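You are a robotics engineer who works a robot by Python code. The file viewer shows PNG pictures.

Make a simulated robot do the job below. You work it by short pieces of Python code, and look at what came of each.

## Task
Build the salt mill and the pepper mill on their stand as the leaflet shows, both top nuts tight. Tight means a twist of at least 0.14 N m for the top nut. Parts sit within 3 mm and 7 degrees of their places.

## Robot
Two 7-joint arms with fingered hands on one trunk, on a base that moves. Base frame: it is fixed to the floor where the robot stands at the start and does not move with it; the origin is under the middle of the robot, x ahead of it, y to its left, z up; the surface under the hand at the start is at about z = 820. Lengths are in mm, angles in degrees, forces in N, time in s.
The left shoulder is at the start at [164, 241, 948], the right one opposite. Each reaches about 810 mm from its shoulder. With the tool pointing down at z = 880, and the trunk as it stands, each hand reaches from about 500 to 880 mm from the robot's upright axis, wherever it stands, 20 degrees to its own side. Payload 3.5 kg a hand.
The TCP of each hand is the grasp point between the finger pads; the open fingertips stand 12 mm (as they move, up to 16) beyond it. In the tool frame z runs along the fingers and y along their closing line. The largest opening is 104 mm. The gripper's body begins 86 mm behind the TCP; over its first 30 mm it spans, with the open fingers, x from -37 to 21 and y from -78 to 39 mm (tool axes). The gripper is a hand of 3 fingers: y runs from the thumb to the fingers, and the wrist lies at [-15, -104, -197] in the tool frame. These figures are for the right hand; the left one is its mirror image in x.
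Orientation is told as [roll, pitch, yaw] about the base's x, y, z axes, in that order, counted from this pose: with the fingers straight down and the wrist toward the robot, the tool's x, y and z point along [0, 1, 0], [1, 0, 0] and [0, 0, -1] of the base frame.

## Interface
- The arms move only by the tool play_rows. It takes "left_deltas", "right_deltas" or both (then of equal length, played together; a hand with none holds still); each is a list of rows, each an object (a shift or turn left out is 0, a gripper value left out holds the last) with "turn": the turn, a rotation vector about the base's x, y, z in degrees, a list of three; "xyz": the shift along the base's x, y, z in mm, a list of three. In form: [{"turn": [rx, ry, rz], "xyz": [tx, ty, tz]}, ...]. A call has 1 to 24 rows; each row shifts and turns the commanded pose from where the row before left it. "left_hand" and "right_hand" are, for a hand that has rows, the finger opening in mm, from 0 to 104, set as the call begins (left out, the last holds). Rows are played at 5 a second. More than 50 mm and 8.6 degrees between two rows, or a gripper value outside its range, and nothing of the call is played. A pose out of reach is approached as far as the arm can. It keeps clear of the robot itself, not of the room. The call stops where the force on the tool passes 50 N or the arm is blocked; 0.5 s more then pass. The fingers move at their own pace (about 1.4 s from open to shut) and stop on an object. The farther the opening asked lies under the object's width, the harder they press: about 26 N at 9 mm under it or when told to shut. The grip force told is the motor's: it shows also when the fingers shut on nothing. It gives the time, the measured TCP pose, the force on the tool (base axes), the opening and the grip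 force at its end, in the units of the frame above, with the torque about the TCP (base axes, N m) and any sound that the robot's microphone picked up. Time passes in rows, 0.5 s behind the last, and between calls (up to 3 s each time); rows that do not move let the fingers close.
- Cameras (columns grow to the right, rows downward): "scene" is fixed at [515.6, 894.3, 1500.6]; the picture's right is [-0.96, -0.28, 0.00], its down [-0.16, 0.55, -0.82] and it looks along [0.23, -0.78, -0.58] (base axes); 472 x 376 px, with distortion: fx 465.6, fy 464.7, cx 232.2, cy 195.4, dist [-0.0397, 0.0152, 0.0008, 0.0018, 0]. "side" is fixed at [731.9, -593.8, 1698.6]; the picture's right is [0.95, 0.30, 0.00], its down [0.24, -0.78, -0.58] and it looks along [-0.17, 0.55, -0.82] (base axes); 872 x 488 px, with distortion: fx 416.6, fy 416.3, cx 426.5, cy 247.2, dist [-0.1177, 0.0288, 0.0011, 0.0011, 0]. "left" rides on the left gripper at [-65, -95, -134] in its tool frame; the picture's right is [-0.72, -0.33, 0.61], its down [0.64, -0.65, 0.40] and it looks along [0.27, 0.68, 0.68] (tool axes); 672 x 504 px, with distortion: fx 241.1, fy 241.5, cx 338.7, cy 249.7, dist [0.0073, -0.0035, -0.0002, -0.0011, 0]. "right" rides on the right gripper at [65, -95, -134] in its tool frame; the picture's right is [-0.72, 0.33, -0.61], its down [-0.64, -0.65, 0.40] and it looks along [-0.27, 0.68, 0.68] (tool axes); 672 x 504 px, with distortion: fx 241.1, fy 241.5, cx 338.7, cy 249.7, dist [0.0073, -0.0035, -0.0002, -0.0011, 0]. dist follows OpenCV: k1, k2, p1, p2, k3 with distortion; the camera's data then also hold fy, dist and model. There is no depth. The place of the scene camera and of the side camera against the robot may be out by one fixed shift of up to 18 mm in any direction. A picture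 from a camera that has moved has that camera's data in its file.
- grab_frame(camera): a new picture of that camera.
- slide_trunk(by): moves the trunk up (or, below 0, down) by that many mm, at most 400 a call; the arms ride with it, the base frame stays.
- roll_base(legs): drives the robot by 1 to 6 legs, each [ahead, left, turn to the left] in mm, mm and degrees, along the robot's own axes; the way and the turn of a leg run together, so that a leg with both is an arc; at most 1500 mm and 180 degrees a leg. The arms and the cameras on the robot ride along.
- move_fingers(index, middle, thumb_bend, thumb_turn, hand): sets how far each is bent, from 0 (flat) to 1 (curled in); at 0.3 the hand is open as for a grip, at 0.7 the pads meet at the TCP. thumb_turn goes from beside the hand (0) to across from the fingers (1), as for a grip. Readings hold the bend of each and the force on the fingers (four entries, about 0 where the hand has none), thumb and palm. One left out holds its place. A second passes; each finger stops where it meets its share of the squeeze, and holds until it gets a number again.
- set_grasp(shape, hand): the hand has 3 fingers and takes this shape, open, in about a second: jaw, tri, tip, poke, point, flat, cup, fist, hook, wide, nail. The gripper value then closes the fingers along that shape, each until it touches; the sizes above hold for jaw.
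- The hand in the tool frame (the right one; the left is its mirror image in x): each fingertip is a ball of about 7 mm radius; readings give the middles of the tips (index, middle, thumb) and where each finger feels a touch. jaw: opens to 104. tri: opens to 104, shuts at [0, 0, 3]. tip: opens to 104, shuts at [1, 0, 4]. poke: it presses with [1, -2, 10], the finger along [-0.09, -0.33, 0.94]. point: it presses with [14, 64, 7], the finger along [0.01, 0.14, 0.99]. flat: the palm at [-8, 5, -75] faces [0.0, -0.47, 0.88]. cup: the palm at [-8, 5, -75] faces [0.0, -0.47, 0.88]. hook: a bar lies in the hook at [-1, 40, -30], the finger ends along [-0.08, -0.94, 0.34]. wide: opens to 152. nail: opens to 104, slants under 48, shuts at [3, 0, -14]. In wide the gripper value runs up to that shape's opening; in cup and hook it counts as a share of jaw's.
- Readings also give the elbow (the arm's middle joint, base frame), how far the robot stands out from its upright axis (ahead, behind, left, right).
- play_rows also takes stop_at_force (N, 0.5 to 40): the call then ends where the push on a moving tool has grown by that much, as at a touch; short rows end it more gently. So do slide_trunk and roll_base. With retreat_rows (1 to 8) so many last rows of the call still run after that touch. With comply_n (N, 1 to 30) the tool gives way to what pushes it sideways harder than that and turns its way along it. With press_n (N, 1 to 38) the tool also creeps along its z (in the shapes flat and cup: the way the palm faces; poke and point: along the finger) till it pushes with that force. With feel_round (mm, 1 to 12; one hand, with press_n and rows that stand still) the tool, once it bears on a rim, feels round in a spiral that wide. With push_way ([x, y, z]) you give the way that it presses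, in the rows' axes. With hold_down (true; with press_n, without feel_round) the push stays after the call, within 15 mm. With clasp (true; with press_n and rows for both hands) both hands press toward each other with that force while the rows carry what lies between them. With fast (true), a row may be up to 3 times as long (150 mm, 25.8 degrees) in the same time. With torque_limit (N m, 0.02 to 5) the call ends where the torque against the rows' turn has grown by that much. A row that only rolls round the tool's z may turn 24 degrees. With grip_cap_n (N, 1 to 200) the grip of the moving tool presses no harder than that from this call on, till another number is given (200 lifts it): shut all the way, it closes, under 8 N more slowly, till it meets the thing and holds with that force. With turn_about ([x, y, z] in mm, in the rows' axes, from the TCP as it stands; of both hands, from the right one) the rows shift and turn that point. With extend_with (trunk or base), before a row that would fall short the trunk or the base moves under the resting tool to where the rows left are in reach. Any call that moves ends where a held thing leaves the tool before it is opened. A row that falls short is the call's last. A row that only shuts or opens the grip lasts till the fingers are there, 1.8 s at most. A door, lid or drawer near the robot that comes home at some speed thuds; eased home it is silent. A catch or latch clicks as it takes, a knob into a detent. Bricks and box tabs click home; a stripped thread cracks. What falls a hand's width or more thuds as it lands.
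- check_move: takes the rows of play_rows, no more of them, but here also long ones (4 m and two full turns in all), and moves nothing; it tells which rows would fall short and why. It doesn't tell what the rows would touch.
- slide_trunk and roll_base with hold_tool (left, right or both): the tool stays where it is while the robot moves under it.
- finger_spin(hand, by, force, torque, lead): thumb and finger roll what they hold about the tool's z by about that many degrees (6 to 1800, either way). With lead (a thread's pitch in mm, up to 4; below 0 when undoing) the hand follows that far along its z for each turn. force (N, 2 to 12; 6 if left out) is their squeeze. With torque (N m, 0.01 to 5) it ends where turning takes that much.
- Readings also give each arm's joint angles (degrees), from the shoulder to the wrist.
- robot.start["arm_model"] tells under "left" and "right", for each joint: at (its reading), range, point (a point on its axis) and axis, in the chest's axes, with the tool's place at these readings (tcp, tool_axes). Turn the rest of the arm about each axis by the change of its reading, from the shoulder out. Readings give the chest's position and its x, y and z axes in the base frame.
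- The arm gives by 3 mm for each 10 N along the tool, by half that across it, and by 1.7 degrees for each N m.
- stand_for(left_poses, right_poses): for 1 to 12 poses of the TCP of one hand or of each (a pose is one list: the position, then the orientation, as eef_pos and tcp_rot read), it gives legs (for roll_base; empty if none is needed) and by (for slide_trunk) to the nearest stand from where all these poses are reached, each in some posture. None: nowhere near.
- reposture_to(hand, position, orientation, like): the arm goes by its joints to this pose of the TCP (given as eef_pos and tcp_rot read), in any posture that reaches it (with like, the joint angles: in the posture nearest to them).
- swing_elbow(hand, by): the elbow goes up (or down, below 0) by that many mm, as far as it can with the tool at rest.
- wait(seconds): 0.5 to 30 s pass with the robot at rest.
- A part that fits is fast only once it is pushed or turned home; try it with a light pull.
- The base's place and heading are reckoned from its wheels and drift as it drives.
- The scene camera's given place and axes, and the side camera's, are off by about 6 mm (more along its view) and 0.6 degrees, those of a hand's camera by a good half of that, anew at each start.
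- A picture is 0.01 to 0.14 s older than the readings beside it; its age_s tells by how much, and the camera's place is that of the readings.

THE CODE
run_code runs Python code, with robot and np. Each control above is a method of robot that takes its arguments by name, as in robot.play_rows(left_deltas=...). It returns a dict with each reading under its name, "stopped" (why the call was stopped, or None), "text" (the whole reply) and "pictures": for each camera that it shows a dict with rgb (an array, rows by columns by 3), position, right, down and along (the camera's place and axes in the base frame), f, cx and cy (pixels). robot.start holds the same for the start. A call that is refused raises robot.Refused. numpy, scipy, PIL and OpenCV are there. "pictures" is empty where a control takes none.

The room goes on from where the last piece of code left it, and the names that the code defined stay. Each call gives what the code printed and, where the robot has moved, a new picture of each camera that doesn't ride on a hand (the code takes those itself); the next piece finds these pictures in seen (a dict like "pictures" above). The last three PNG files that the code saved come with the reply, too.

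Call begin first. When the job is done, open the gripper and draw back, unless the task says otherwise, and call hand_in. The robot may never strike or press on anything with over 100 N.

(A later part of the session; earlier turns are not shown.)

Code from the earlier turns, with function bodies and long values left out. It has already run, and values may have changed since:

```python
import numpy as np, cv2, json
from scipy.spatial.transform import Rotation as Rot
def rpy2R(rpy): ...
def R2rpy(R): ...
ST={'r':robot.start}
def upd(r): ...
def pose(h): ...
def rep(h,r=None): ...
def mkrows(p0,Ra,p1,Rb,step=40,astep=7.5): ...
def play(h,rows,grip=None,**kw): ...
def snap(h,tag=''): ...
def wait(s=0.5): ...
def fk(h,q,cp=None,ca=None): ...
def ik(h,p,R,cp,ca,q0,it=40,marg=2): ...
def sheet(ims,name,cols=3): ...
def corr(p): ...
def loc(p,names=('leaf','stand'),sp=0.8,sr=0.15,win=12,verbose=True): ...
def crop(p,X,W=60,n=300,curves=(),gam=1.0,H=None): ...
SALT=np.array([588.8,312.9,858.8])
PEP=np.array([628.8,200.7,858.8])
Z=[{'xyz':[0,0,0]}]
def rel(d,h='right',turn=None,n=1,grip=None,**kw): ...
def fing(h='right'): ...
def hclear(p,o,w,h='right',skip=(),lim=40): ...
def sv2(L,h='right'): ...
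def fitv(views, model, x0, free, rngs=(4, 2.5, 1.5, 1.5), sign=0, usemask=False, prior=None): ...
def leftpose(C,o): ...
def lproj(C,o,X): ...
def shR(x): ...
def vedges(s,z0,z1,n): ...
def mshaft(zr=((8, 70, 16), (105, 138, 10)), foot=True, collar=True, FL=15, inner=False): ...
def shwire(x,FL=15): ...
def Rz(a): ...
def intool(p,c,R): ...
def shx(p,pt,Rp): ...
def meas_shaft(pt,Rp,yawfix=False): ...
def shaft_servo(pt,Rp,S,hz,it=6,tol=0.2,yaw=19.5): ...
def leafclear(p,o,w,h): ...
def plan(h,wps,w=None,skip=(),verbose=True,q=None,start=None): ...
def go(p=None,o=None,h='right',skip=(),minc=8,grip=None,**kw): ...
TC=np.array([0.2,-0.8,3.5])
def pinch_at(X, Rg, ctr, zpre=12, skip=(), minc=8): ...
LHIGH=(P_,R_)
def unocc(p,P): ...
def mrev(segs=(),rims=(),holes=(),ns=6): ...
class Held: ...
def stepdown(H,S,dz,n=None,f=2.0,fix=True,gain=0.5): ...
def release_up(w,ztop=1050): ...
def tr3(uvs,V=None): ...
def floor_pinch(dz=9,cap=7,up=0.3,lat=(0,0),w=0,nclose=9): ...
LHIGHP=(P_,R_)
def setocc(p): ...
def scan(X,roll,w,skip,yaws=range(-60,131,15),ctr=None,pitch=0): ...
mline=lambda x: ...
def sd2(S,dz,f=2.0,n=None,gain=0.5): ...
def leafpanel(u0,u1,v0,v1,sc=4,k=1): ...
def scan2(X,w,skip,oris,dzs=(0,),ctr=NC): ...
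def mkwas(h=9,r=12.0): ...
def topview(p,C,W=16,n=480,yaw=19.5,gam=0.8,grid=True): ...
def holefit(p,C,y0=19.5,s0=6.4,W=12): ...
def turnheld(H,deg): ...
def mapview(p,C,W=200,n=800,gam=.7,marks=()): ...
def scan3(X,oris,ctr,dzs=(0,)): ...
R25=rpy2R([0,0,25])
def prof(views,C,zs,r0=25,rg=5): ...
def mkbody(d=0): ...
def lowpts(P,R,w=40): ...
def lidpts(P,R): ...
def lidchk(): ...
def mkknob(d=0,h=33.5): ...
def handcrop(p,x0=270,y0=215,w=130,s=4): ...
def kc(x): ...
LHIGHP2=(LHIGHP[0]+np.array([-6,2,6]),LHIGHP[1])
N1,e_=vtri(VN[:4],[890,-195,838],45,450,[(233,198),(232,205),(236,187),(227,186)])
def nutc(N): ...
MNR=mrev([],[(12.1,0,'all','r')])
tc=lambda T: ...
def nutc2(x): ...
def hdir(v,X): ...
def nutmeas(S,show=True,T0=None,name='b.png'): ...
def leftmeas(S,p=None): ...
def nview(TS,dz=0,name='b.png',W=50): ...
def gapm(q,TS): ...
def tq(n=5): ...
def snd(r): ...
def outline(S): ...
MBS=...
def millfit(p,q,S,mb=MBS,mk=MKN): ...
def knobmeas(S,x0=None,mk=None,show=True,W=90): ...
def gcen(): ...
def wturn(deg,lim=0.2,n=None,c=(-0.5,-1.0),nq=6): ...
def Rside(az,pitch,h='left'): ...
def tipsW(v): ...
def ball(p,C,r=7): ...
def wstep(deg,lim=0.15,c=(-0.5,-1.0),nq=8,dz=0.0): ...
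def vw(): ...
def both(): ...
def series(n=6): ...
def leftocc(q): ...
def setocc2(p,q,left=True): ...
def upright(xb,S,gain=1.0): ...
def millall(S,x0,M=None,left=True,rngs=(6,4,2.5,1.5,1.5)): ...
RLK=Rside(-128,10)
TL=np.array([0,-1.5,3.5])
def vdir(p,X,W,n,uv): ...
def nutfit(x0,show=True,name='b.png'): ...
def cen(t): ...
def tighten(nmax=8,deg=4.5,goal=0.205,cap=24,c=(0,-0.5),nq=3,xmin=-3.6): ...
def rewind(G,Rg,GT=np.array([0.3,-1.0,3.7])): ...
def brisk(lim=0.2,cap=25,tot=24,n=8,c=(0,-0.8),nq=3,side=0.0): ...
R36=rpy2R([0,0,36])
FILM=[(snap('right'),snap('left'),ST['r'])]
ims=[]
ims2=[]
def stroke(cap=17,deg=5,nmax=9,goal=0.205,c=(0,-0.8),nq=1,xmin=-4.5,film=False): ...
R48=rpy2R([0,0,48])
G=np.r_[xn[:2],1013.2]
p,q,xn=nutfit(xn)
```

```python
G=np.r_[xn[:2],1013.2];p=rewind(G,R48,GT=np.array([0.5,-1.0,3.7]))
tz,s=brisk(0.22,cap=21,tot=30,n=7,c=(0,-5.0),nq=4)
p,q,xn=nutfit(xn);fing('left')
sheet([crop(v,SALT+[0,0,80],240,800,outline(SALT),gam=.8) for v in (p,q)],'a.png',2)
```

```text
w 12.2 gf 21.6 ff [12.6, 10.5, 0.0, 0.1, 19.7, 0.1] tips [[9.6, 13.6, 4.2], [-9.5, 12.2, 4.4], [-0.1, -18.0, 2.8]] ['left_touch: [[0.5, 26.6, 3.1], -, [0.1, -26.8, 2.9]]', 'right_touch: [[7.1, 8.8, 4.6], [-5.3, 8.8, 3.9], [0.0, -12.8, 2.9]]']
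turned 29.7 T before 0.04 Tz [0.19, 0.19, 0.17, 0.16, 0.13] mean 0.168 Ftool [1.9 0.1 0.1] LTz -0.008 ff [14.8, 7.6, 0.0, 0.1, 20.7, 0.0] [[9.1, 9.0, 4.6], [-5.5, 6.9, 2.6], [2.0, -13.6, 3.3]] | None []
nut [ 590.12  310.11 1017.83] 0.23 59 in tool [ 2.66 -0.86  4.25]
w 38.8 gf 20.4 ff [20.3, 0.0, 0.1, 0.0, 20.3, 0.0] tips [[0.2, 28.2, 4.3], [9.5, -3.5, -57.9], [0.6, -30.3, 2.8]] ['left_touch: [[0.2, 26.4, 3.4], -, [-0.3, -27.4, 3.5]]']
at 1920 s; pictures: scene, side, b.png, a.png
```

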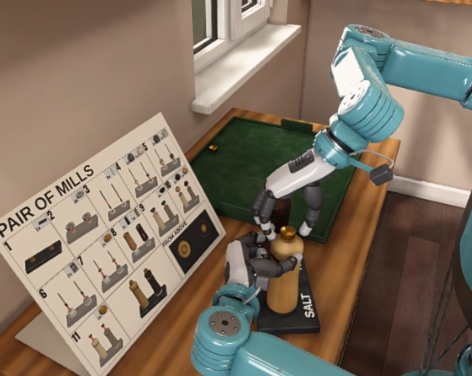

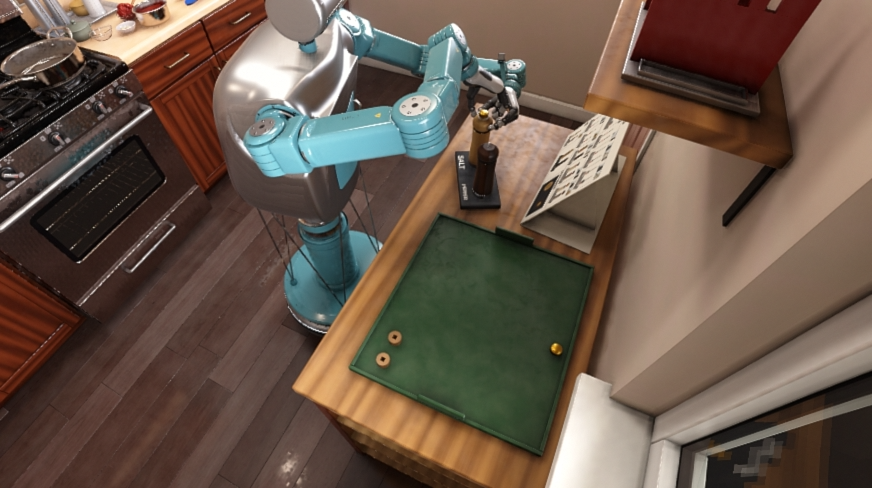

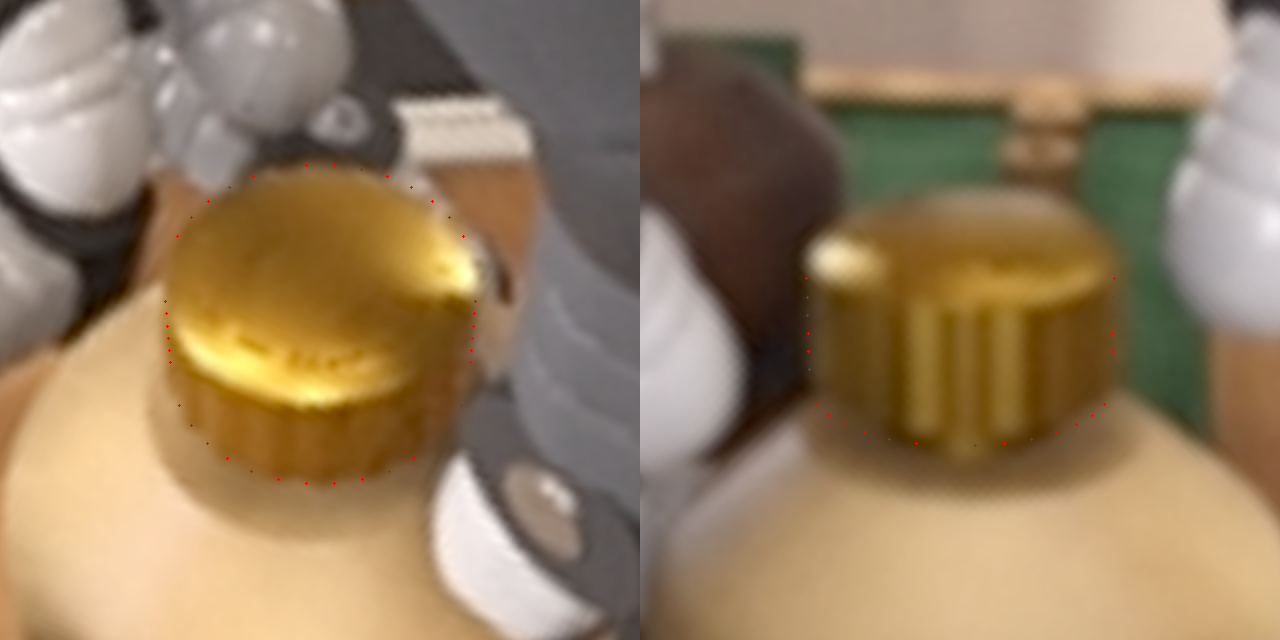

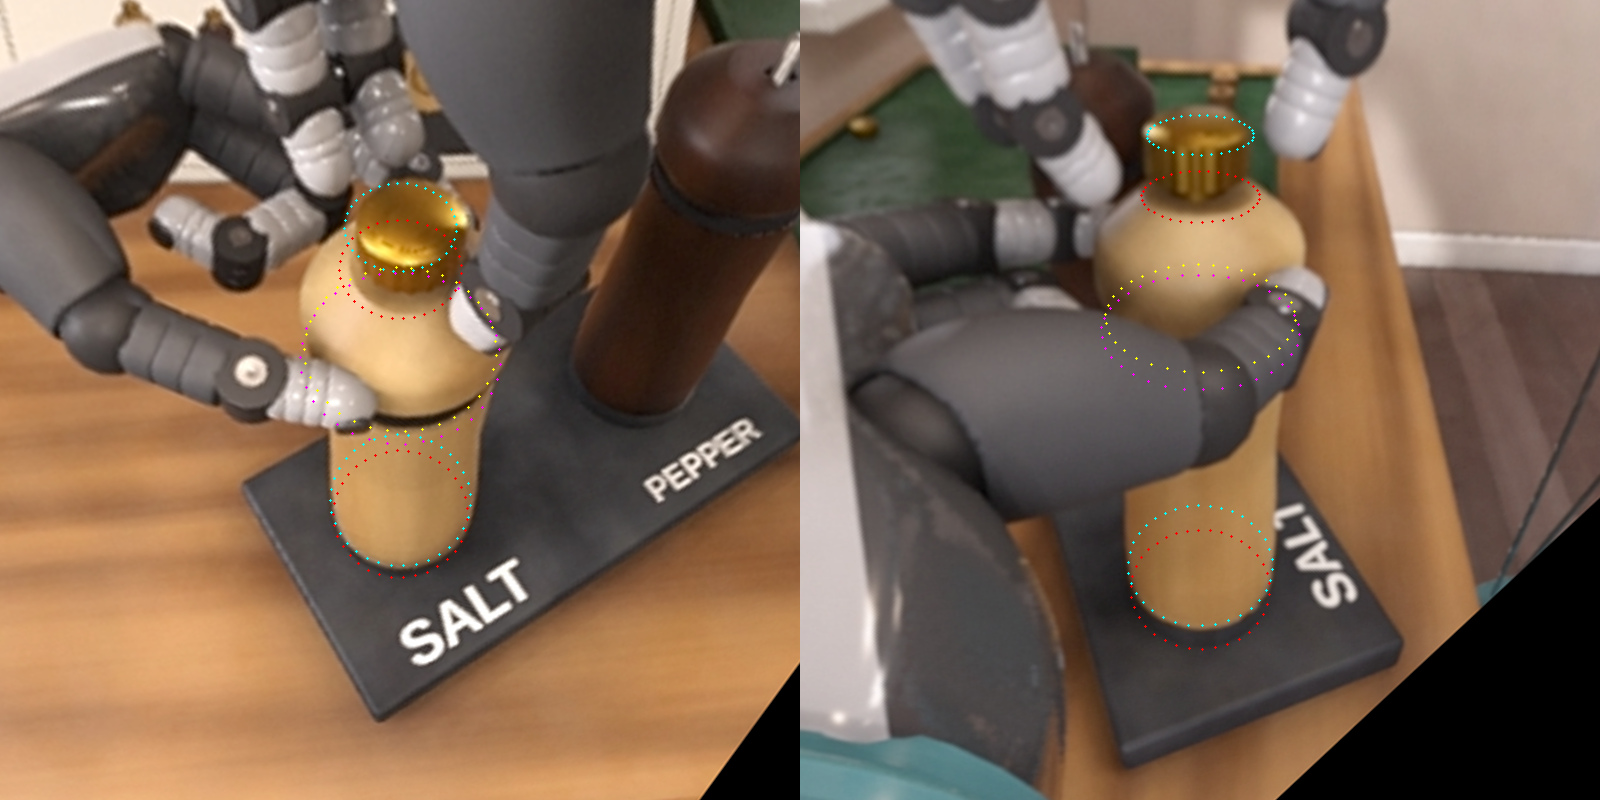

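```python
rel([0,0,40],n=6)
go([560,285,1085],R25,step=15,astep=4)
play('left',Z*4,grip=0,grip_cap_n=10)
for k in range(3):
    p,q,xn=nutfit(xn,show=False);e=SALT[:2]-xn[:2]
    if np.linalg.norm(e)<0.5:break
    rel([e[0]*0.9,e[1]*0.9,0],'left',n=4,stop_at_force=3);print(wait(1.0)['left_mean force'])
p,q,xb=millall(SALT,np.r_[SALT[:2],855,0,0,0],M=MBS)
play('left',Z*4,grip=0,grip_cap_n=3);play('left',Z*6,grip=70);fing('left')
p,q,xn=nutfit(xn)
p,q,xb=millall(SALT,np.r_[SALT[:2],855,0,0,0],M=MBS)
```

```text
go right [559.1, 283.4, 1085.8] [-0.5, -0.3, 24.9] F=[0.1, 0.0, 0.3] clr=32 elbow=[525.9, -45.5, 1239.2] w=38.7
nut [ 589.44  310.82 1018.45] 0.27 56 in tool [13.53 37.3  71.71]
[0.14, -0.3, 0.05]
nut [ 589.27  312.8  1017.35] 0.34 58 in tool [15.4  37.93 72.8 ]
mill [588.64 312.07 854.83   0.64  -0.24   0.  ] 0.09 84 foot d [-0.16 -0.83] top d [ 0.87 -1.21]
w 72.1 gf 0.0 ff [0.0, 0.0, 0.0, 0.0, 0.0, 0.1] tips [[0.5, 41.7, 3.6], [8.7, -3.5, -47.6], [0.7, -43.0, 3.0]] []
nut [ 589.1   312.25 1018.4 ] 0.24 59 in tool [14.97 37.58 71.74]
mill [588.69 312.02 854.72  -0.24   0.03   0.  ] 0.08 74 foot d [-0.11 -0.88] top d [-0.49 -0.84]
at 1930 s; pictures: scene, side, b.png
```

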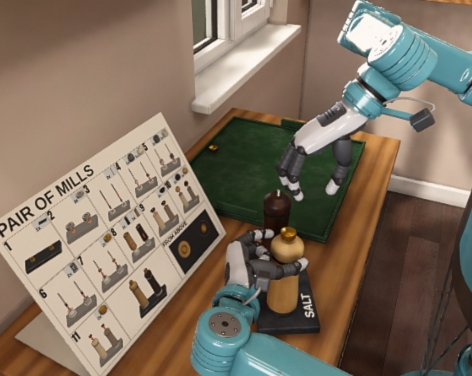

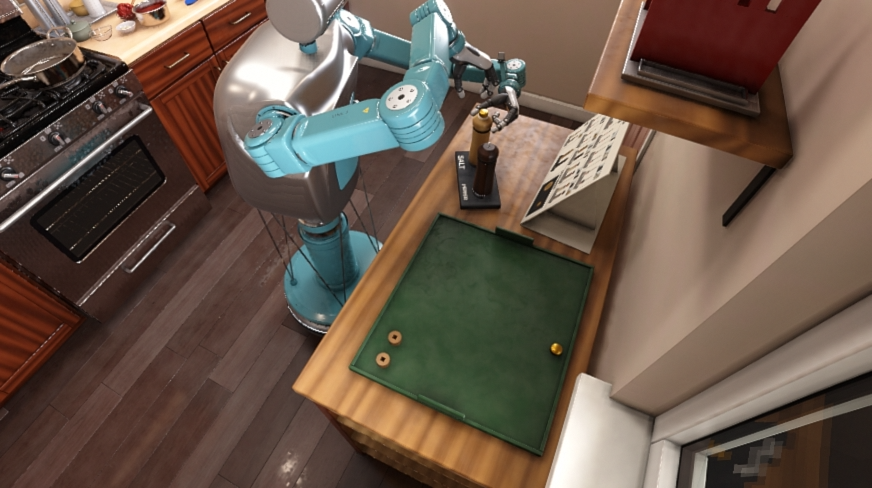

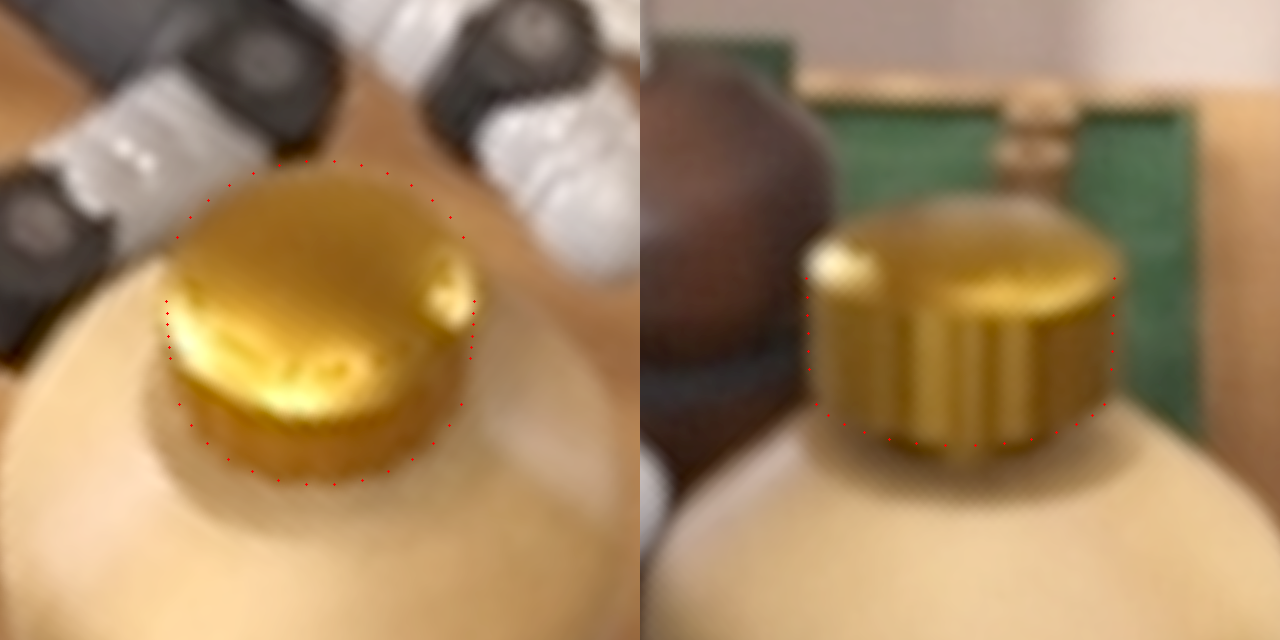

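```python
play('left',Z*4,grip=84)
rel(-68*RLK[:,2],'left',n=10,stop_at_force=2.5);rep('left')
print(LHIGH,LHIGHP,LHIGHP2)
r=ST['r'];cp=np.array(r['chest position']);ca=np.array(r['chest axes']).T
SKP=('pep','pepb','pepk','pepn')
for pitch in (5,15,30):
    for az in (-160,-150,-145,-140,-135,-130):
        R=Rside(az,pitch);out=[]
        for back in (0,50):
            P=np.r_[PEP[:2],984.5]-R@TL-back*R[:,2]
            qq,e=ik('left',P,R,cp,ca,r['left_joint angles'],100)
            pts=fk('left',qq)[2]
            out.append((round(e),np.round(qq).astype(int).tolist(),hclear(P,R,70,'left',SKP,30),leafclear(P,R,70,'left')))
        print(pitch,az,out)
print(N1)
scan2(N1-[0,0,5],37,('nut1',),[[0,0,y] for y in (-90,-75,-60,-45,-30,0)],ctr=TC)
```

```text
t=1934.7 left pos=[633.3, 370.3, 997.9] rot=[-80.0, 0.1, -37.9] F=[-0.7, 0.1, 0.8] T=[-0.02, 0.01, -0.02] w=85.3 gf=0.0 stop=None
(array([701.42, 360.65, 970.52]), array([[ 0.59,  0.8 ,  0.09],
       [ 0.67, -0.43, -0.61],
       [-0.45,  0.42, -0.78]])) (array([742.58, 274.03, 975.52]), array([[ 0.64,  0.77,  0.05],
       [ 0.62, -0.48, -0.62],
       [-0.45,  0.42, -0.78]])) (array([736.58, 276.03, 981.52]), array([[ 0.64,  0.77,  0.05],
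       [ 0.62, -0.48, -0.62],
       [-0.45,  0.42, -0.78]]))
5 -160 [(49, [86, -9, -46, 4, 122, -113, -18], {}, 45), (86, [88, -7, -43, 4, 121, -113, -16], {}, 10)]
5 -150 [(27, [84, -6, -49, 9, 128, -107, -15], {'saltb': (29, 5), 'saltk': (26, 5)}, 75), (62, [87, -5, -42, 4, 122, -110, -16], {}, 45)]
5 -145 [(12, [78, 0, -45, 24, 125, -100, -9], {'saltb': (25, 5), 'saltk': (22, 5)}, 91), (47, [87, -4, -43, 4, 123, -107, -16], {}, 64)]
5 -140 [(0, [77, 1, -45, 26, 126, -96, -8], {'saltb': (22, 5), 'saltk': (19, 5)}, 103), (31, [86, -3, -44, 4, 125, -104, -16], {}, 78)]
5 -135 [(0, [70, 8, -44, 43, 126, -86, -1], {'saltb': (19, 5), 'saltk': (16, 5)}, 108), (14, [86, -2, -44, 4, 126, -101, -16], {'saltb': (29, 5), 'saltk': (25, 5)}, 86)]
5 -130 [(0, [66, 12, -43, 54, 125, -78, 4], {'saltb': (17, 5), 'saltk': (14, 5), 'saltn': (28, 5)}, 113), (0, [76, 7, -42, 30, 126, -90, -6], {'saltb': (22, 5), 'saltk': (16, 5)}, 95)]
15 -160 [(43, [90, -10, -46, 4, 116, -113, -24], {}, 65), (78, [92, -7, -45, 4, 116, -113, -23], {}, 35)]
15 -150 [(17, [82, -1, -46, 24, 120, -102, -14], {'saltk': (26, 5)}, 95), (51, [91, -5, -45, 4, 118, -108, -21], {}, 70)]
15 -145 [(1, [86, -5, -48, 11, 121, -102, -19], {'saltb': (28, 5), 'saltk': (22, 5)}, 108), (36, [90, -4, -46, 4, 120, -105, -21], {}, 85)]
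15 -140 [(0, [77, 5, -47, 38, 122, -91, -7], {'saltb': (25, 5), 'saltk': (19, 5)}, 112), (21, [89, -2, -48, 7, 123, -101, -19], {}, 92)]
15 -135 [(0, [72, 10, -46, 50, 121, -83, -1], {'saltb': (23, 5), 'saltk': (16, 5)}, 117), (0, [87, 0, -46, 13, 122, -97, -16], {'saltk': (24, 5)}, 100)]
15 -130 [(0, [69, 14, -46, 60, 120, -76, 4], {'saltb': (21, 5), 'saltk': (14, 5), 'saltn': (29, 5)}, 122), (0, [77, 11, -45, 42, 122, -85, -3], {'saltk': (15, 5)}, 108)]
30 -160 [(26, [93, -10, -51, 6, 113, -109, -33], {}, 102), (57, [97, -9, -49, 4, 111, -110, -32], {}, 82)]
30 -150 [(0, [87, -2, -51, 24, 115, -99, -21], {'saltk': (25, 5)}, 121), (30, [96, -7, -50, 4, 114, -105, -29], {}, 105)]
30 -145 [(0, [82, 5, -50, 41, 115, -91, -11], {'saltk': (22, 5)}, 124), (13, [90, 1, -49, 24, 115, -98, -18], {}, 111)]
30 -140 [(0, [78, 10, -50, 52, 115, -85, -5], {'saltk': (19, 5)}, 128), (0, [89, 3, -49, 25, 115, -94, -16], {}, 117)]
30 -135 [(0, [75, 14, -50, 61, 113, -79, 1], {'saltb': (29, 5), 'saltk': (17, 5)}, 128), (0, [83, 11, -49, 44, 115, -86, -6], {'saltk': (26, 5)}, 120)]
30 -130 [(0, [73, 18, -50, 68, 112, -73, 7], {'saltb': (28, 5), 'saltk': (16, 5), 'saltn': (27, 7)}, 129), (0, [79, 16, -48, 56, 114, -80, 2], {'saltk': (20, 5), 'saltn': (27, 5)}, 123)]
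[ 889.7  -195.64  842.19]
0 [0, 0, -90] ik 50 [  92   13 -103    5   66  -80   98] elb [ 540  -73 1081] {} {} leaf 147
0 [0, 0, -75] ik 30 [  91   13 -103    4   67  -72   85] elb [ 540  -75 1079] {} {} leaf 141
0 [0, 0, -60] ik 9 [  91   14 -101    4   67  -63   71] elb [ 540  -81 1079] {} {} leaf 144
0 [0, 0, -45] ik 0 [ 93  30 -97  32  61 -61  70] elb [ 532 -161 1092] {} {} leaf 155
0 [0, 0, -30] ik 0 [ 93  37 -97  41  63 -54  58] elb [ 521 -197 1095] {} {} leaf 174
0 [0, 0, 0] ik 0 [ 91  41 -93  39  86 -42  11] elb [ 511 -217 1092] {} {} leaf 221
at 1935 s; pictures: scene, side
```

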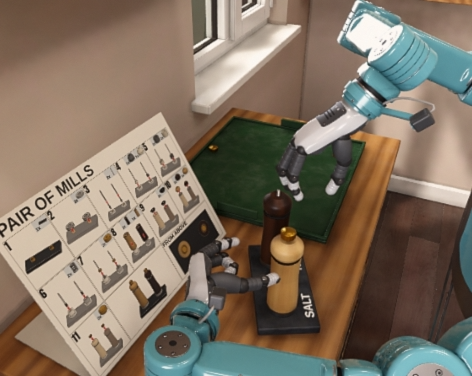

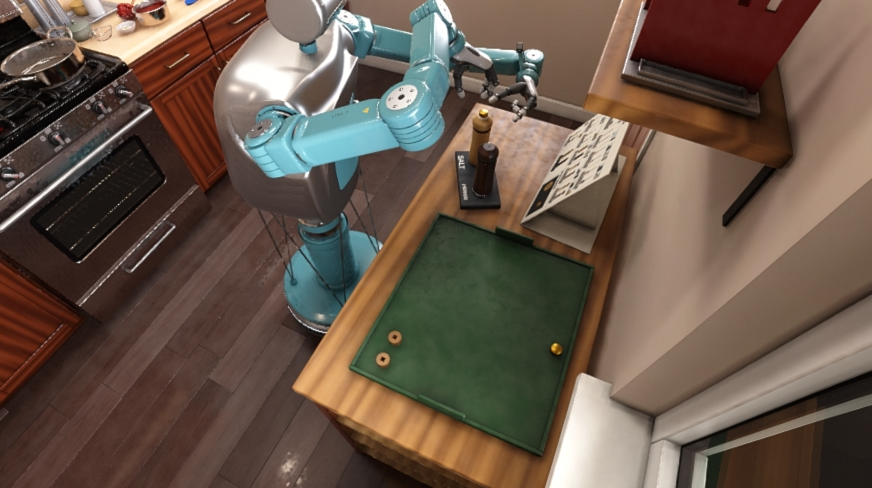

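```python
play('left',Z*6,grip=10,grip_cap_n=10)
print(plan('left',[([680,385,990],Rside(-120,25)),LHIGH,LHIGHP2],10,()))
go([680,385,990],Rside(-120,25),h='left',step=20,astep=5)
go(*LHIGH,h='left',step=20,astep=5);go(*LHIGHP2,h='left',step=20,astep=5)
upd(robot.set_grasp(shape='tip',hand='right'));play('right',Z*5,grip=36,grip_cap_n=8)
print(plan('right',[([620,20,1085],R25),([780,-150,960],rpy2R([0,0,-20])),([875,-196,900],rpy2R([0,-1.5,-35]))],36,()))
go([620,20,1085],R25,step=30)
go([780,-150,960],rpy2R([0,0,-20]),step=30)
go([872,-196,900],rpy2R([0,-1.5,-35]),step=25)
L=[];p=sv2(L)
sheet([p['rgb'],crop(p,N1,110,504,nutc(N1),gam=.7)],'a.png',2)
```

```text
plan [680 385 990] err 0 q [ 80.  24. -43.  36. 119. -90. -10.] {}
 plan [701. 361. 971.] err 0 q [ 65.  37. -42.  81. 101. -53. -16.] {}
 plan [737. 276. 982.] err 0 q [ 73.  24. -47.  71.  97. -53. -16.] {}
(45, 0)
go left [680.9, 387.5, 989.4] [-65.0, 0.2, -30.2] F=[0.9, 0.7, 0.2] clr=45 elbow=[411.6, 534.8, 1059.4] w=11.3
go left [700.7, 358.4, 970.7] [-29.9, -25.1, -28.3] F=[-0.3, -0.2, -0.2] clr=71 elbow=[344.5, 591.1, 1004.6] w=11.3
go left [738.5, 275.7, 981.4] [-30.2, -24.9, -31.5] F=[0.0, -0.2, 0.6] clr=47 elbow=[394.5, 534.1, 1018.1] w=11.3
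 plan [ 620   20 1085] err 0 q [116.  58. -75. 123.  82. -85.  52.] {}
 plan [ 780 -150  960] err 0 q [102.  61. -87.  95.  57. -78.  66.] {}
 plan [ 875 -196  900] err 0 q [ 96.  43. -89.  57.  53. -68.  66.] {}
(41, 0)
go right [620.7, 20.1, 1083.8] [0.2, 0.0, 25.0] F=[0.5, -0.8, 0.1] clr=54 elbow=[458.9, -291.5, 1183.5] w=34.7
go right [779.3, -147.8, 959.4] [-0.1, 0.2, -20.1] F=[0.5, 0.5, -1.1] clr=189 elbow=[458.4, -300.8, 1134.8] w=34.7
go right [870.7, -197.6, 900.0] [0.1, -1.1, -34.6] F=[-0.1, -0.6, 0.1] clr=41 elbow=[507.9, -232.1, 1112.0] w=34.7
at 1953 s; pictures: scene, side, a.png
```

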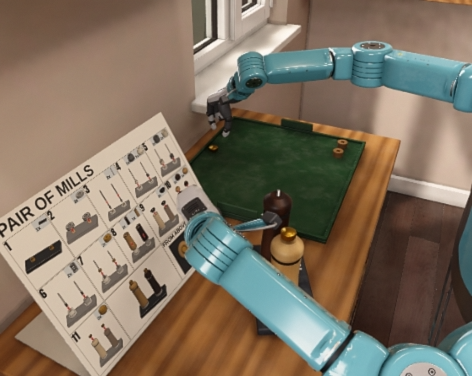

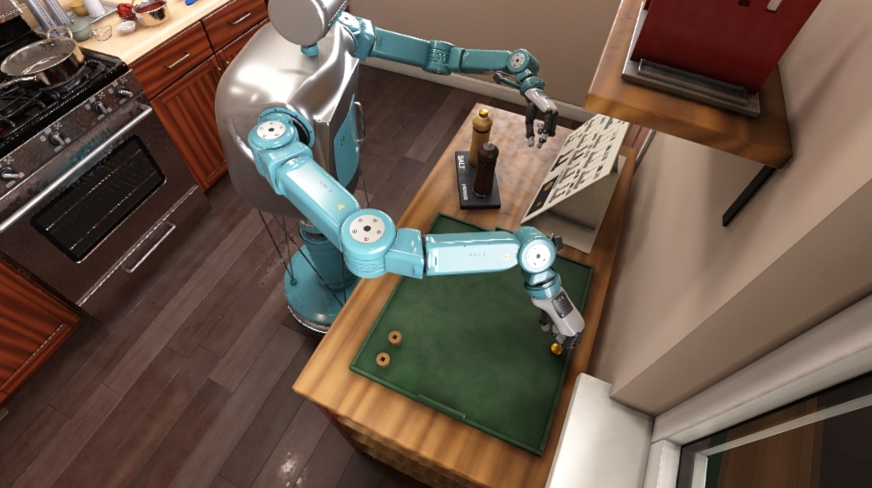

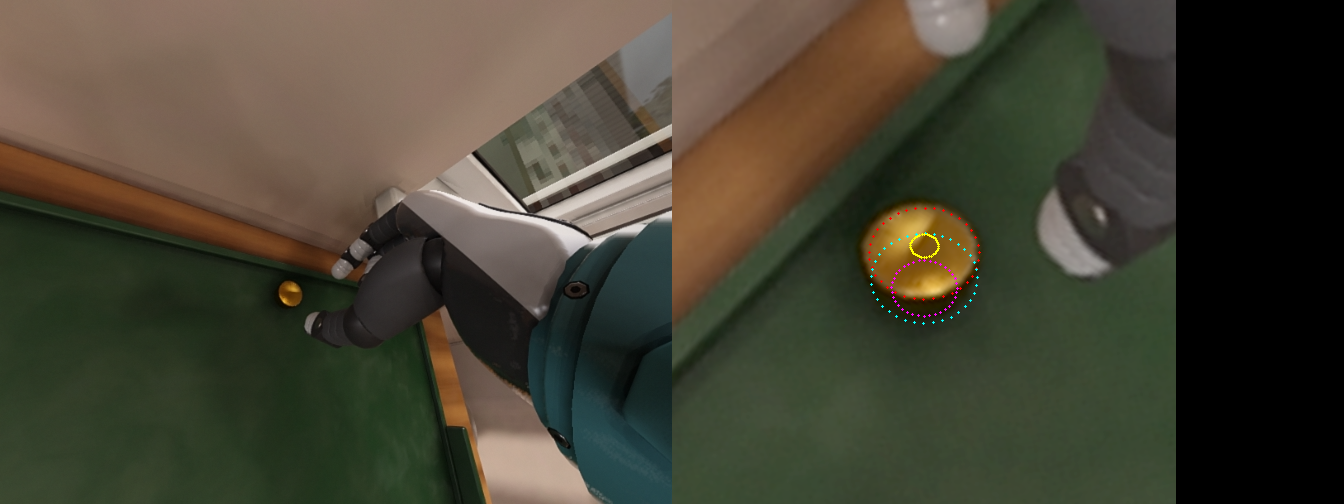

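```python
setocc(p);x,e,n=fitv([p],MNR,np.r_[N1,0,0,0],[0,1],rngs=(4,2.5,1.5,1.5));print(x,e,n)
ims=[]
for z in (828.4,842.3):
    im=topview(p,[x[0],x[1],z],120,720,yaw=0,gam=0.55,grid=False).copy()
    for a in range(-50,51,10):
        k=int(360+a*6);im[k,::6]=(0,255,255);im[::6,k]=(0,255,255)
    ims.append(im)
sheet(ims,'a.png',2);print(p['position'])
```

```text
[ 890.84 -195.66  842.19    0.      0.      0.  ] 0.13 32
[ 823.41  -83.62 1035.07]
at 1953 s; pictures: a.png
```

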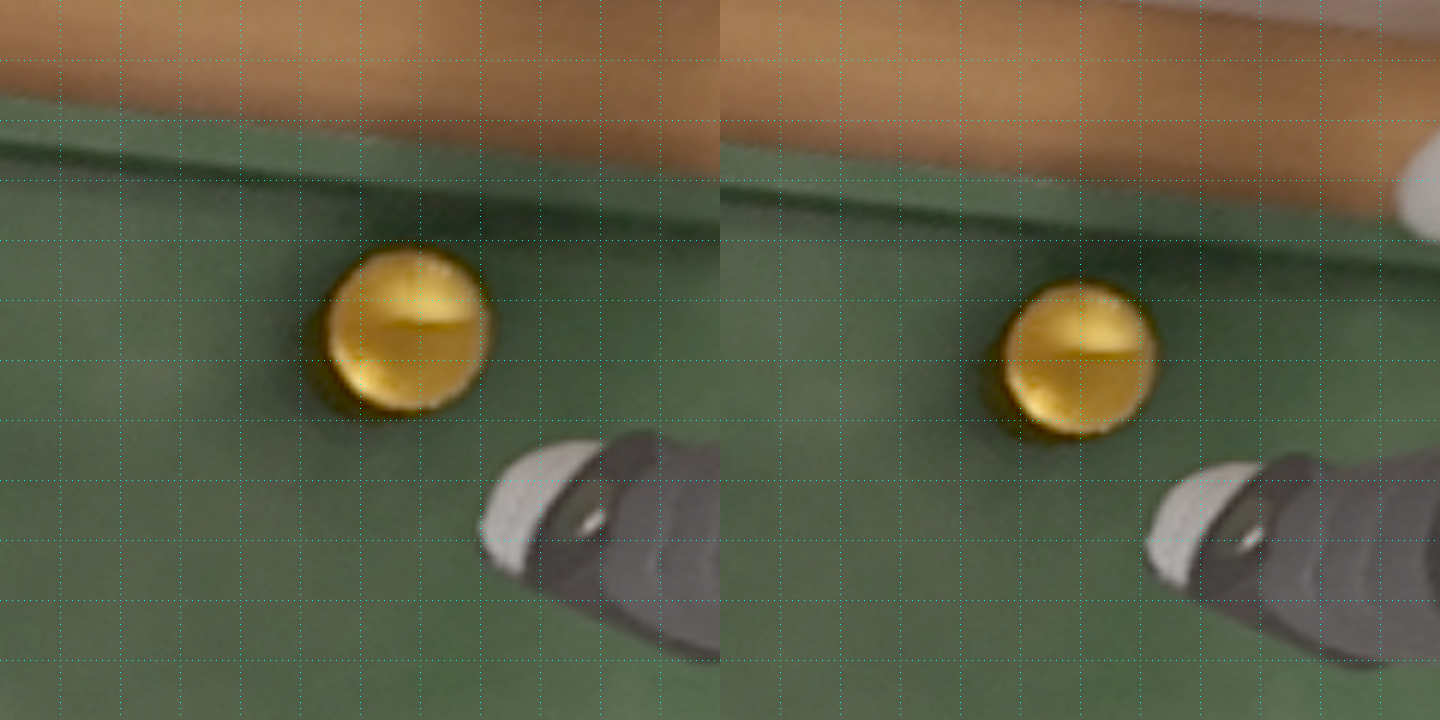

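```python
N1=x[:3].copy()
r=ST['r'];cp=np.array(r['chest position']);ca=np.array(r['chest axes']).T
p0,Ra=pose('right')
for y in (-45,-50,-55):
    R=Rot.from_rotvec([0,-1.2,0],degrees=True).as_matrix()@rpy2R([0,0,y]);P=N1-[0,0,5]-R@TC
    qq,e=ik('right',P,R,cp,ca,r['right_joint angles'],100)
    c=robot.check_move(right_deltas=mkrows(p0,Ra,P,R,40,7));print(y,R2rpy(R),np.round(qq),e,hclear(P,R,32,skip=('nut1',),lim=60),c['text'][:160])
```

```text
-45 [  0.85  -0.85 -45.01] [ 91.  32. -88.  36.  52. -64.  71.] 0 {'sill0': (36, 3), 'sill1': (46, 3), 'sill2': (57, 3)} every row is in reach
right fingertips at the last pose, as now bent (base frame): [[909.0, -215.0, 838.0], [881.0, -201.0, 888.0], [873.0, -179.0, 838.0]]
-50 [  0.92  -0.77 -50.01] [ 91.  29. -88.  31.  52. -65.  74.] 0 {'sill0': (36, 3), 'sill1': (46, 3), 'sill2': (57, 3)} every row is in reach
right fingertips at the last pose, as now bent (base frame): [[907.0, -216.0, 838.0], [880.0, -200.0, 888.0], [874.0, -177.0, 838.0]]
-55 [  0.98  -0.69 -55.01] [ 91.  24. -88.  23.  52. -66.  75.] 0 {'sill0': (37, 3), 'sill1': (46, 3), 'sill2': (57, 3)} every row is in reach
right fingertips at the last pose, as now bent (base frame): [[905.0, -218.0, 838.0], [880.0, -199.0, 888.0], [876.0, -176.0, 838.0]]
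at 1953 s; pictures: scene, side
```

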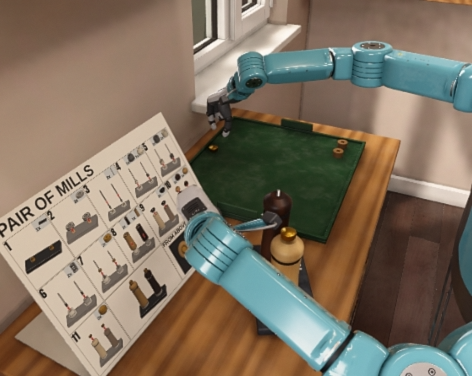

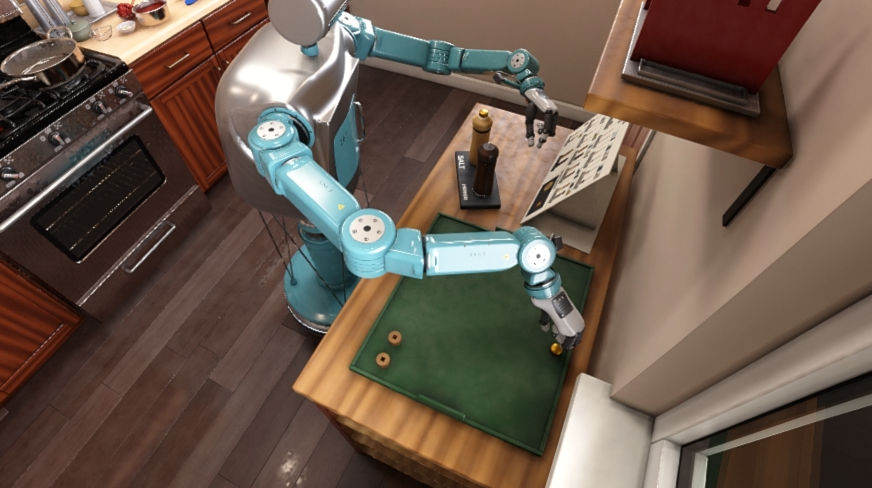

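```python
RN1=rpy2R([0,-1.0,-52]);TN=np.array([0.2,0.3,3.5])
go(N1+[0,0,22]-RN1@TN,RN1,skip=('nut1',),grip=32,step=12,astep=4);fing()
def nutpos(x0,n=2):
    out=[]
    for k in range(n):
        p=sv2(L);setocc(p);x,e,n_=fitv([p],MNR,np.r_[x0[:3],0,0,0],[0,1],rngs=(4,2.5,1.5,1.5));out.append(x[:3]-(p['tv']+p['Rv']@TN));print(x[:3],e,n_,'err',out[-1],R2rpy(p['Rv']))
    return p,x,np.mean(out,0)
p,x,e=nutpos(N1)
rel([e[0],e[1],-12],n=4,stop_at_force=2);rep('right')
p,x,e=nutpos(x)
sheet([crop(p,x[:3],70,600,nutc(x[:3]),gam=.7),crop(p,x[:3],70,600,gam=.7)],'b.png')
```

```text
go right [890.3, -195.7, 869.6] [0.4, -1.0, -51.9] F=[-0.1, -0.6, 0.6] clr=38 elbow=[535.3, -159.0, 1098.0] w=31.3
w 31.3 gf 0.1 ff [0.0, 0.0, 0.0, 0.1, 0.0, 0.1] tips [[0.2, 23.3, 4.2], [-8.7, -3.7, -47.3], [-0.4, -23.6, 2.6]] []
[ 890.66 -196.34  842.19] 0.07 22 err [ -0.45  -0.23 -22.52] [  0.33  -0.98 -52.39]
[ 890.77 -196.13  842.19] 0.1 22 err [ -0.36  -0.09 -22.55] [  0.32  -0.99 -52.38]
t=1956.2 right pos=[889.9, -195.8, 855.7] rot=[0.4, -1.0, -52.4] F=[-0.4, -0.3, 0.1] T=[0.0, -0.02, -0.01] w=31.3 gf=0.0 stop=None
[ 889.36 -196.12  842.19] 0.12 24 err [ -0.11   0.06 -10.97] [  0.28  -0.97 -52.43]
[ 889.36 -196.13  842.19] 0.12 24 err [ -0.12   0.1  -11.07] [  0.28  -0.97 -52.43]
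at 1957 s; pictures: scene, side, b.png
```

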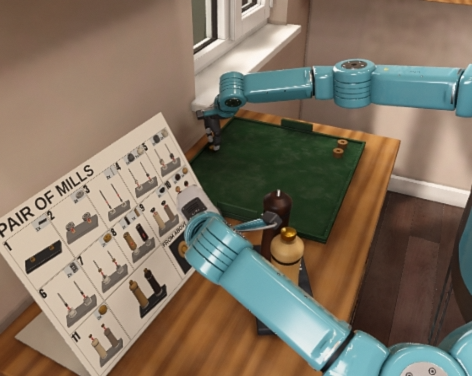

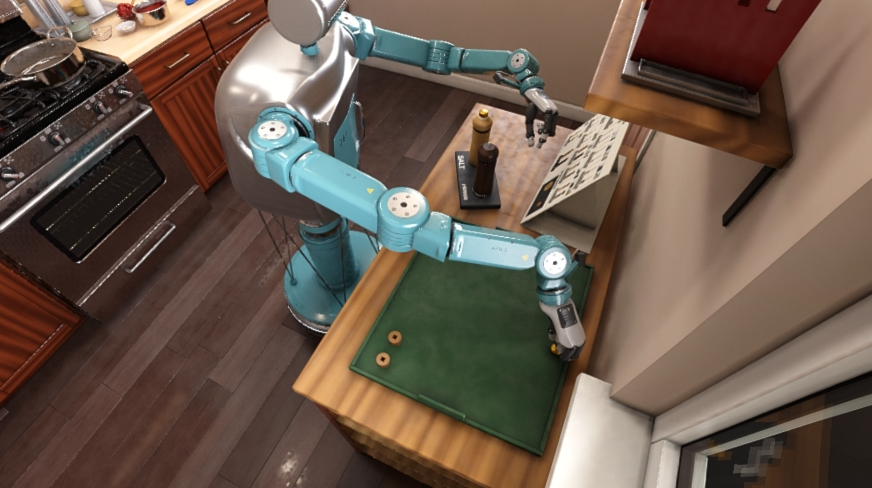

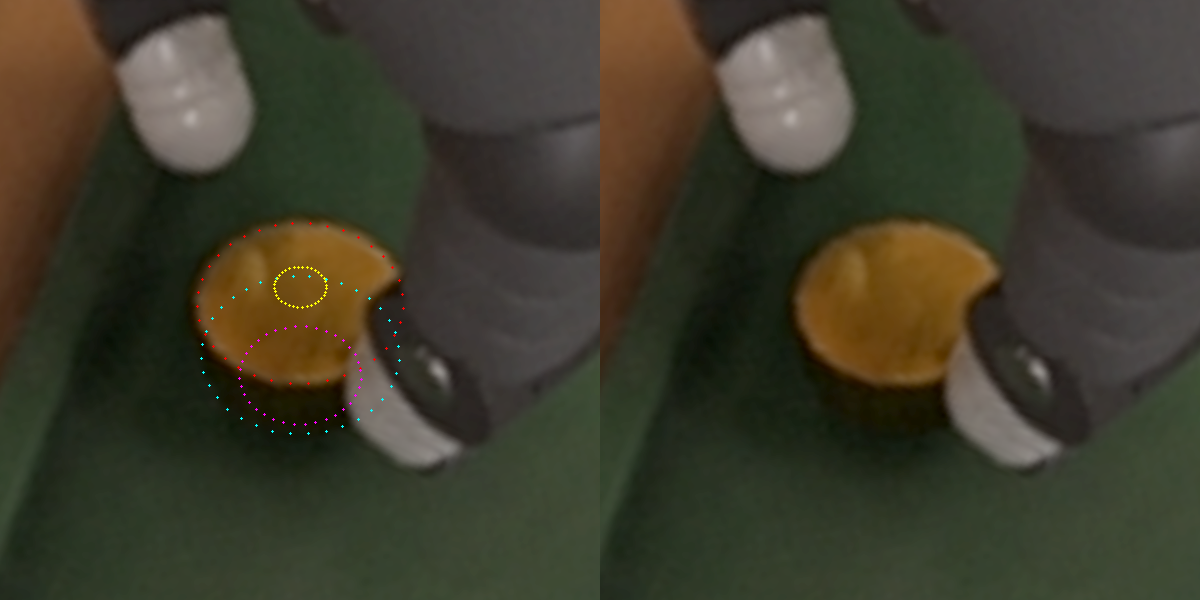

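```python
rel([0,0,-9],n=5,stop_at_force=1.8);rep('right');fing()
p,x,e=nutpos(x,1)
rel([e[0]*0.7,e[1]*0.7,-7],n=7,stop_at_force=1.5);rep('right');fing()
p,x,e=nutpos(x)
print('in tool',p['Rv'].T@(x[:3]-p['tv']))
sheet([crop(p,x[:3],70,600,nutc(x[:3]),gam=.7),crop(p,x[:3],70,600,gam=.7)],'b.png')
```

```text
t=1958.5 right pos=[889.7, -196.7, 849.4] rot=[0.3, -1.0, -52.4] F=[-0.1, 0.3, 0.2] T=[0.0, 0.01, -0.01] w=31.3 gf=0.0 stop=None
w 31.3 gf 0.0 ff [0.1, 0.0, 0.1, 0.1, 0.1, 0.1] tips [[0.2, 23.3, 4.2], [-8.7, -3.7, -47.3], [-0.4, -23.6, 2.6]] []
[ 890.24 -197.3   842.19] 0.18 27 err [-0.12 -0.28 -3.69] [  0.35  -0.94 -52.38]
t=1960.7 right pos=[890.9, -196.9, 841.2] rot=[0.4, -1.0, -52.4] F=[-0.5, -0.5, -0.1] T=[0.02, 0.01, 0.02] w=31.3 gf=0.0 stop=None
w 31.3 gf 0.0 ff [0.1, 0.0, 0.0, 0.0, 0.0, 0.0] tips [[0.2, 23.3, 4.2], [-8.7, -3.7, -47.3], [-0.4, -23.6, 2.6]] []
[ 890.04 -196.72  842.19] 0.16 26 err [-0.18 -0.09  4.26] [  0.33  -0.96 -52.38]
[ 890.03 -196.72  842.19] 0.19 26 err [-0.19  0.01  4.16] [  0.33  -0.96 -52.38]
in tool [ 0.08  0.24 -0.66]
at 1962 s; pictures: scene, side, b.png
```

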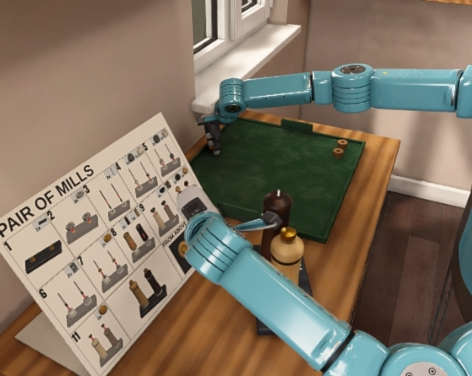

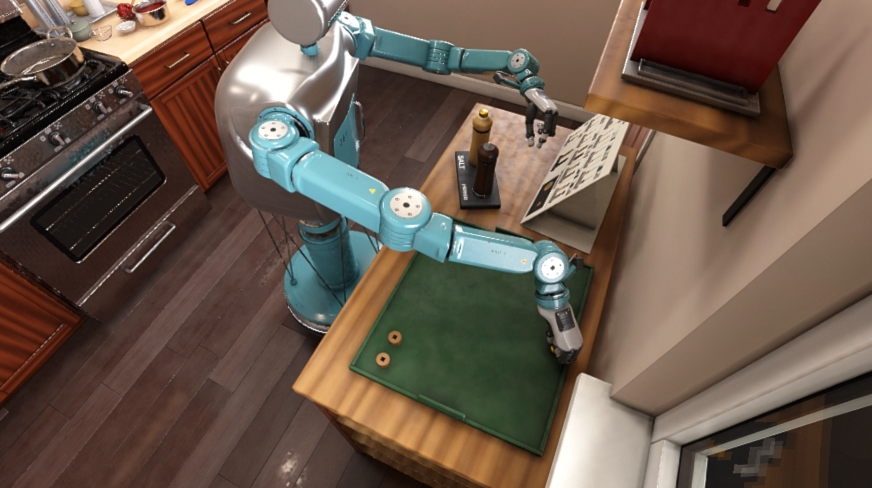

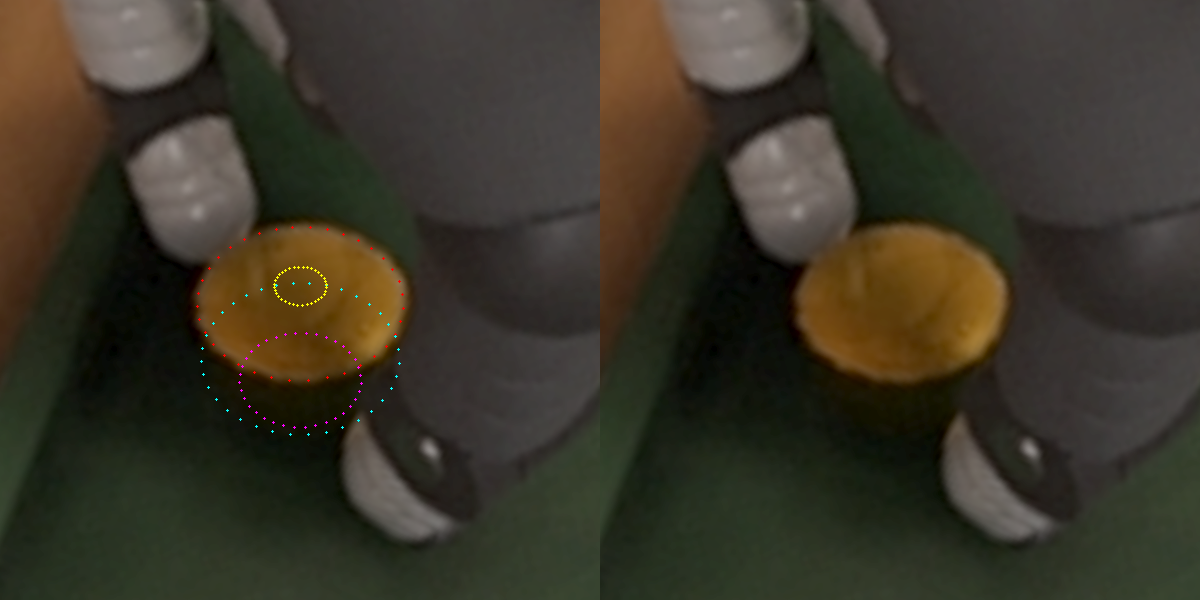

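```python
rel([0,0,-0.7],n=1,stop_at_force=1.5);rep('right')
r=play('right',Z*10,grip=0,grip_cap_n=5);fing()
r=play('right',Z*5,grip=0,grip_cap_n=8);fing()
p=sv2(L);setocc(p);x,e,n=fitv([p],MNR,np.r_[x[:3],0,0,0],[0,1],rngs=(4,2.5,1.5,1.5));nt0=p['Rv'].T@(x[:3]-p['tv']);print('in tool',nt0)
rel([-1,0,12],n=4);rep('right');wait(1.5);fing()
p=sv2(L);X=p['tv']+p['Rv']@nt0
sheet([crop(p,X,70,600,nutc(X),gam=.7),crop(p,X,70,600,gam=.7)],'b.png')
```

```text
t=1962.9 right pos=[890.6, -196.8, 840.7] rot=[0.4, -0.9, -52.2] F=[-0.7, -0.6, 1.6] T=[0.04, 0.0, 0.01] w=31.3 gf=0.0 stop=stopped in row 1 (right hand): the force on the tool changed by as much as was asked; the commanded pose now lies on the row's line, as far along as the tool got
w 19.7 gf 4.8 ff [5.1, 0.1, 0.1, 0.0, 5.0, 0.0] tips [[-0.2, 15.7, 4.2], [-9.4, -2.9, -57.5], [0.5, -18.4, 3.5]] ['right_touch: [[0.2, 11.0, 5.4], -, [0.8, -12.2, 2.4]]']
w 18.3 gf 8.0 ff [7.3, 0.0, 0.0, 0.0, 8.9, 0.0] tips [[0.9, 14.6, 4.1], [-8.9, -2.3, -59.4], [0.3, -17.5, 2.6]] ['right_touch: [[-0.6, 10.8, 4.4], -, [1.0, -14.3, 4.6]]']
in tool [ 0.4  -0.21 -1.62]
t=1968.3 right pos=[889.8, -196.4, 853.1] rot=[0.2, -0.9, -52.3] F=[-0.2, 0.4, 0.6] T=[0.03, 0.02, -0.01] w=18.7 gf=8.2 stop=None
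w 18.7 gf 7.6 ff [7.5, 0.1, 0.0, 0.0, 7.4, 0.0] tips [[0.8, 15.5, 3.8], [-8.9, -2.3, -59.4], [0.3, -17.5, 2.6]] ['right_touch: [[-0.2, 11.3, 4.1], -, [1.5, -12.5, 2.8]]']
at 1970 s; pictures: scene, side, b.png
```

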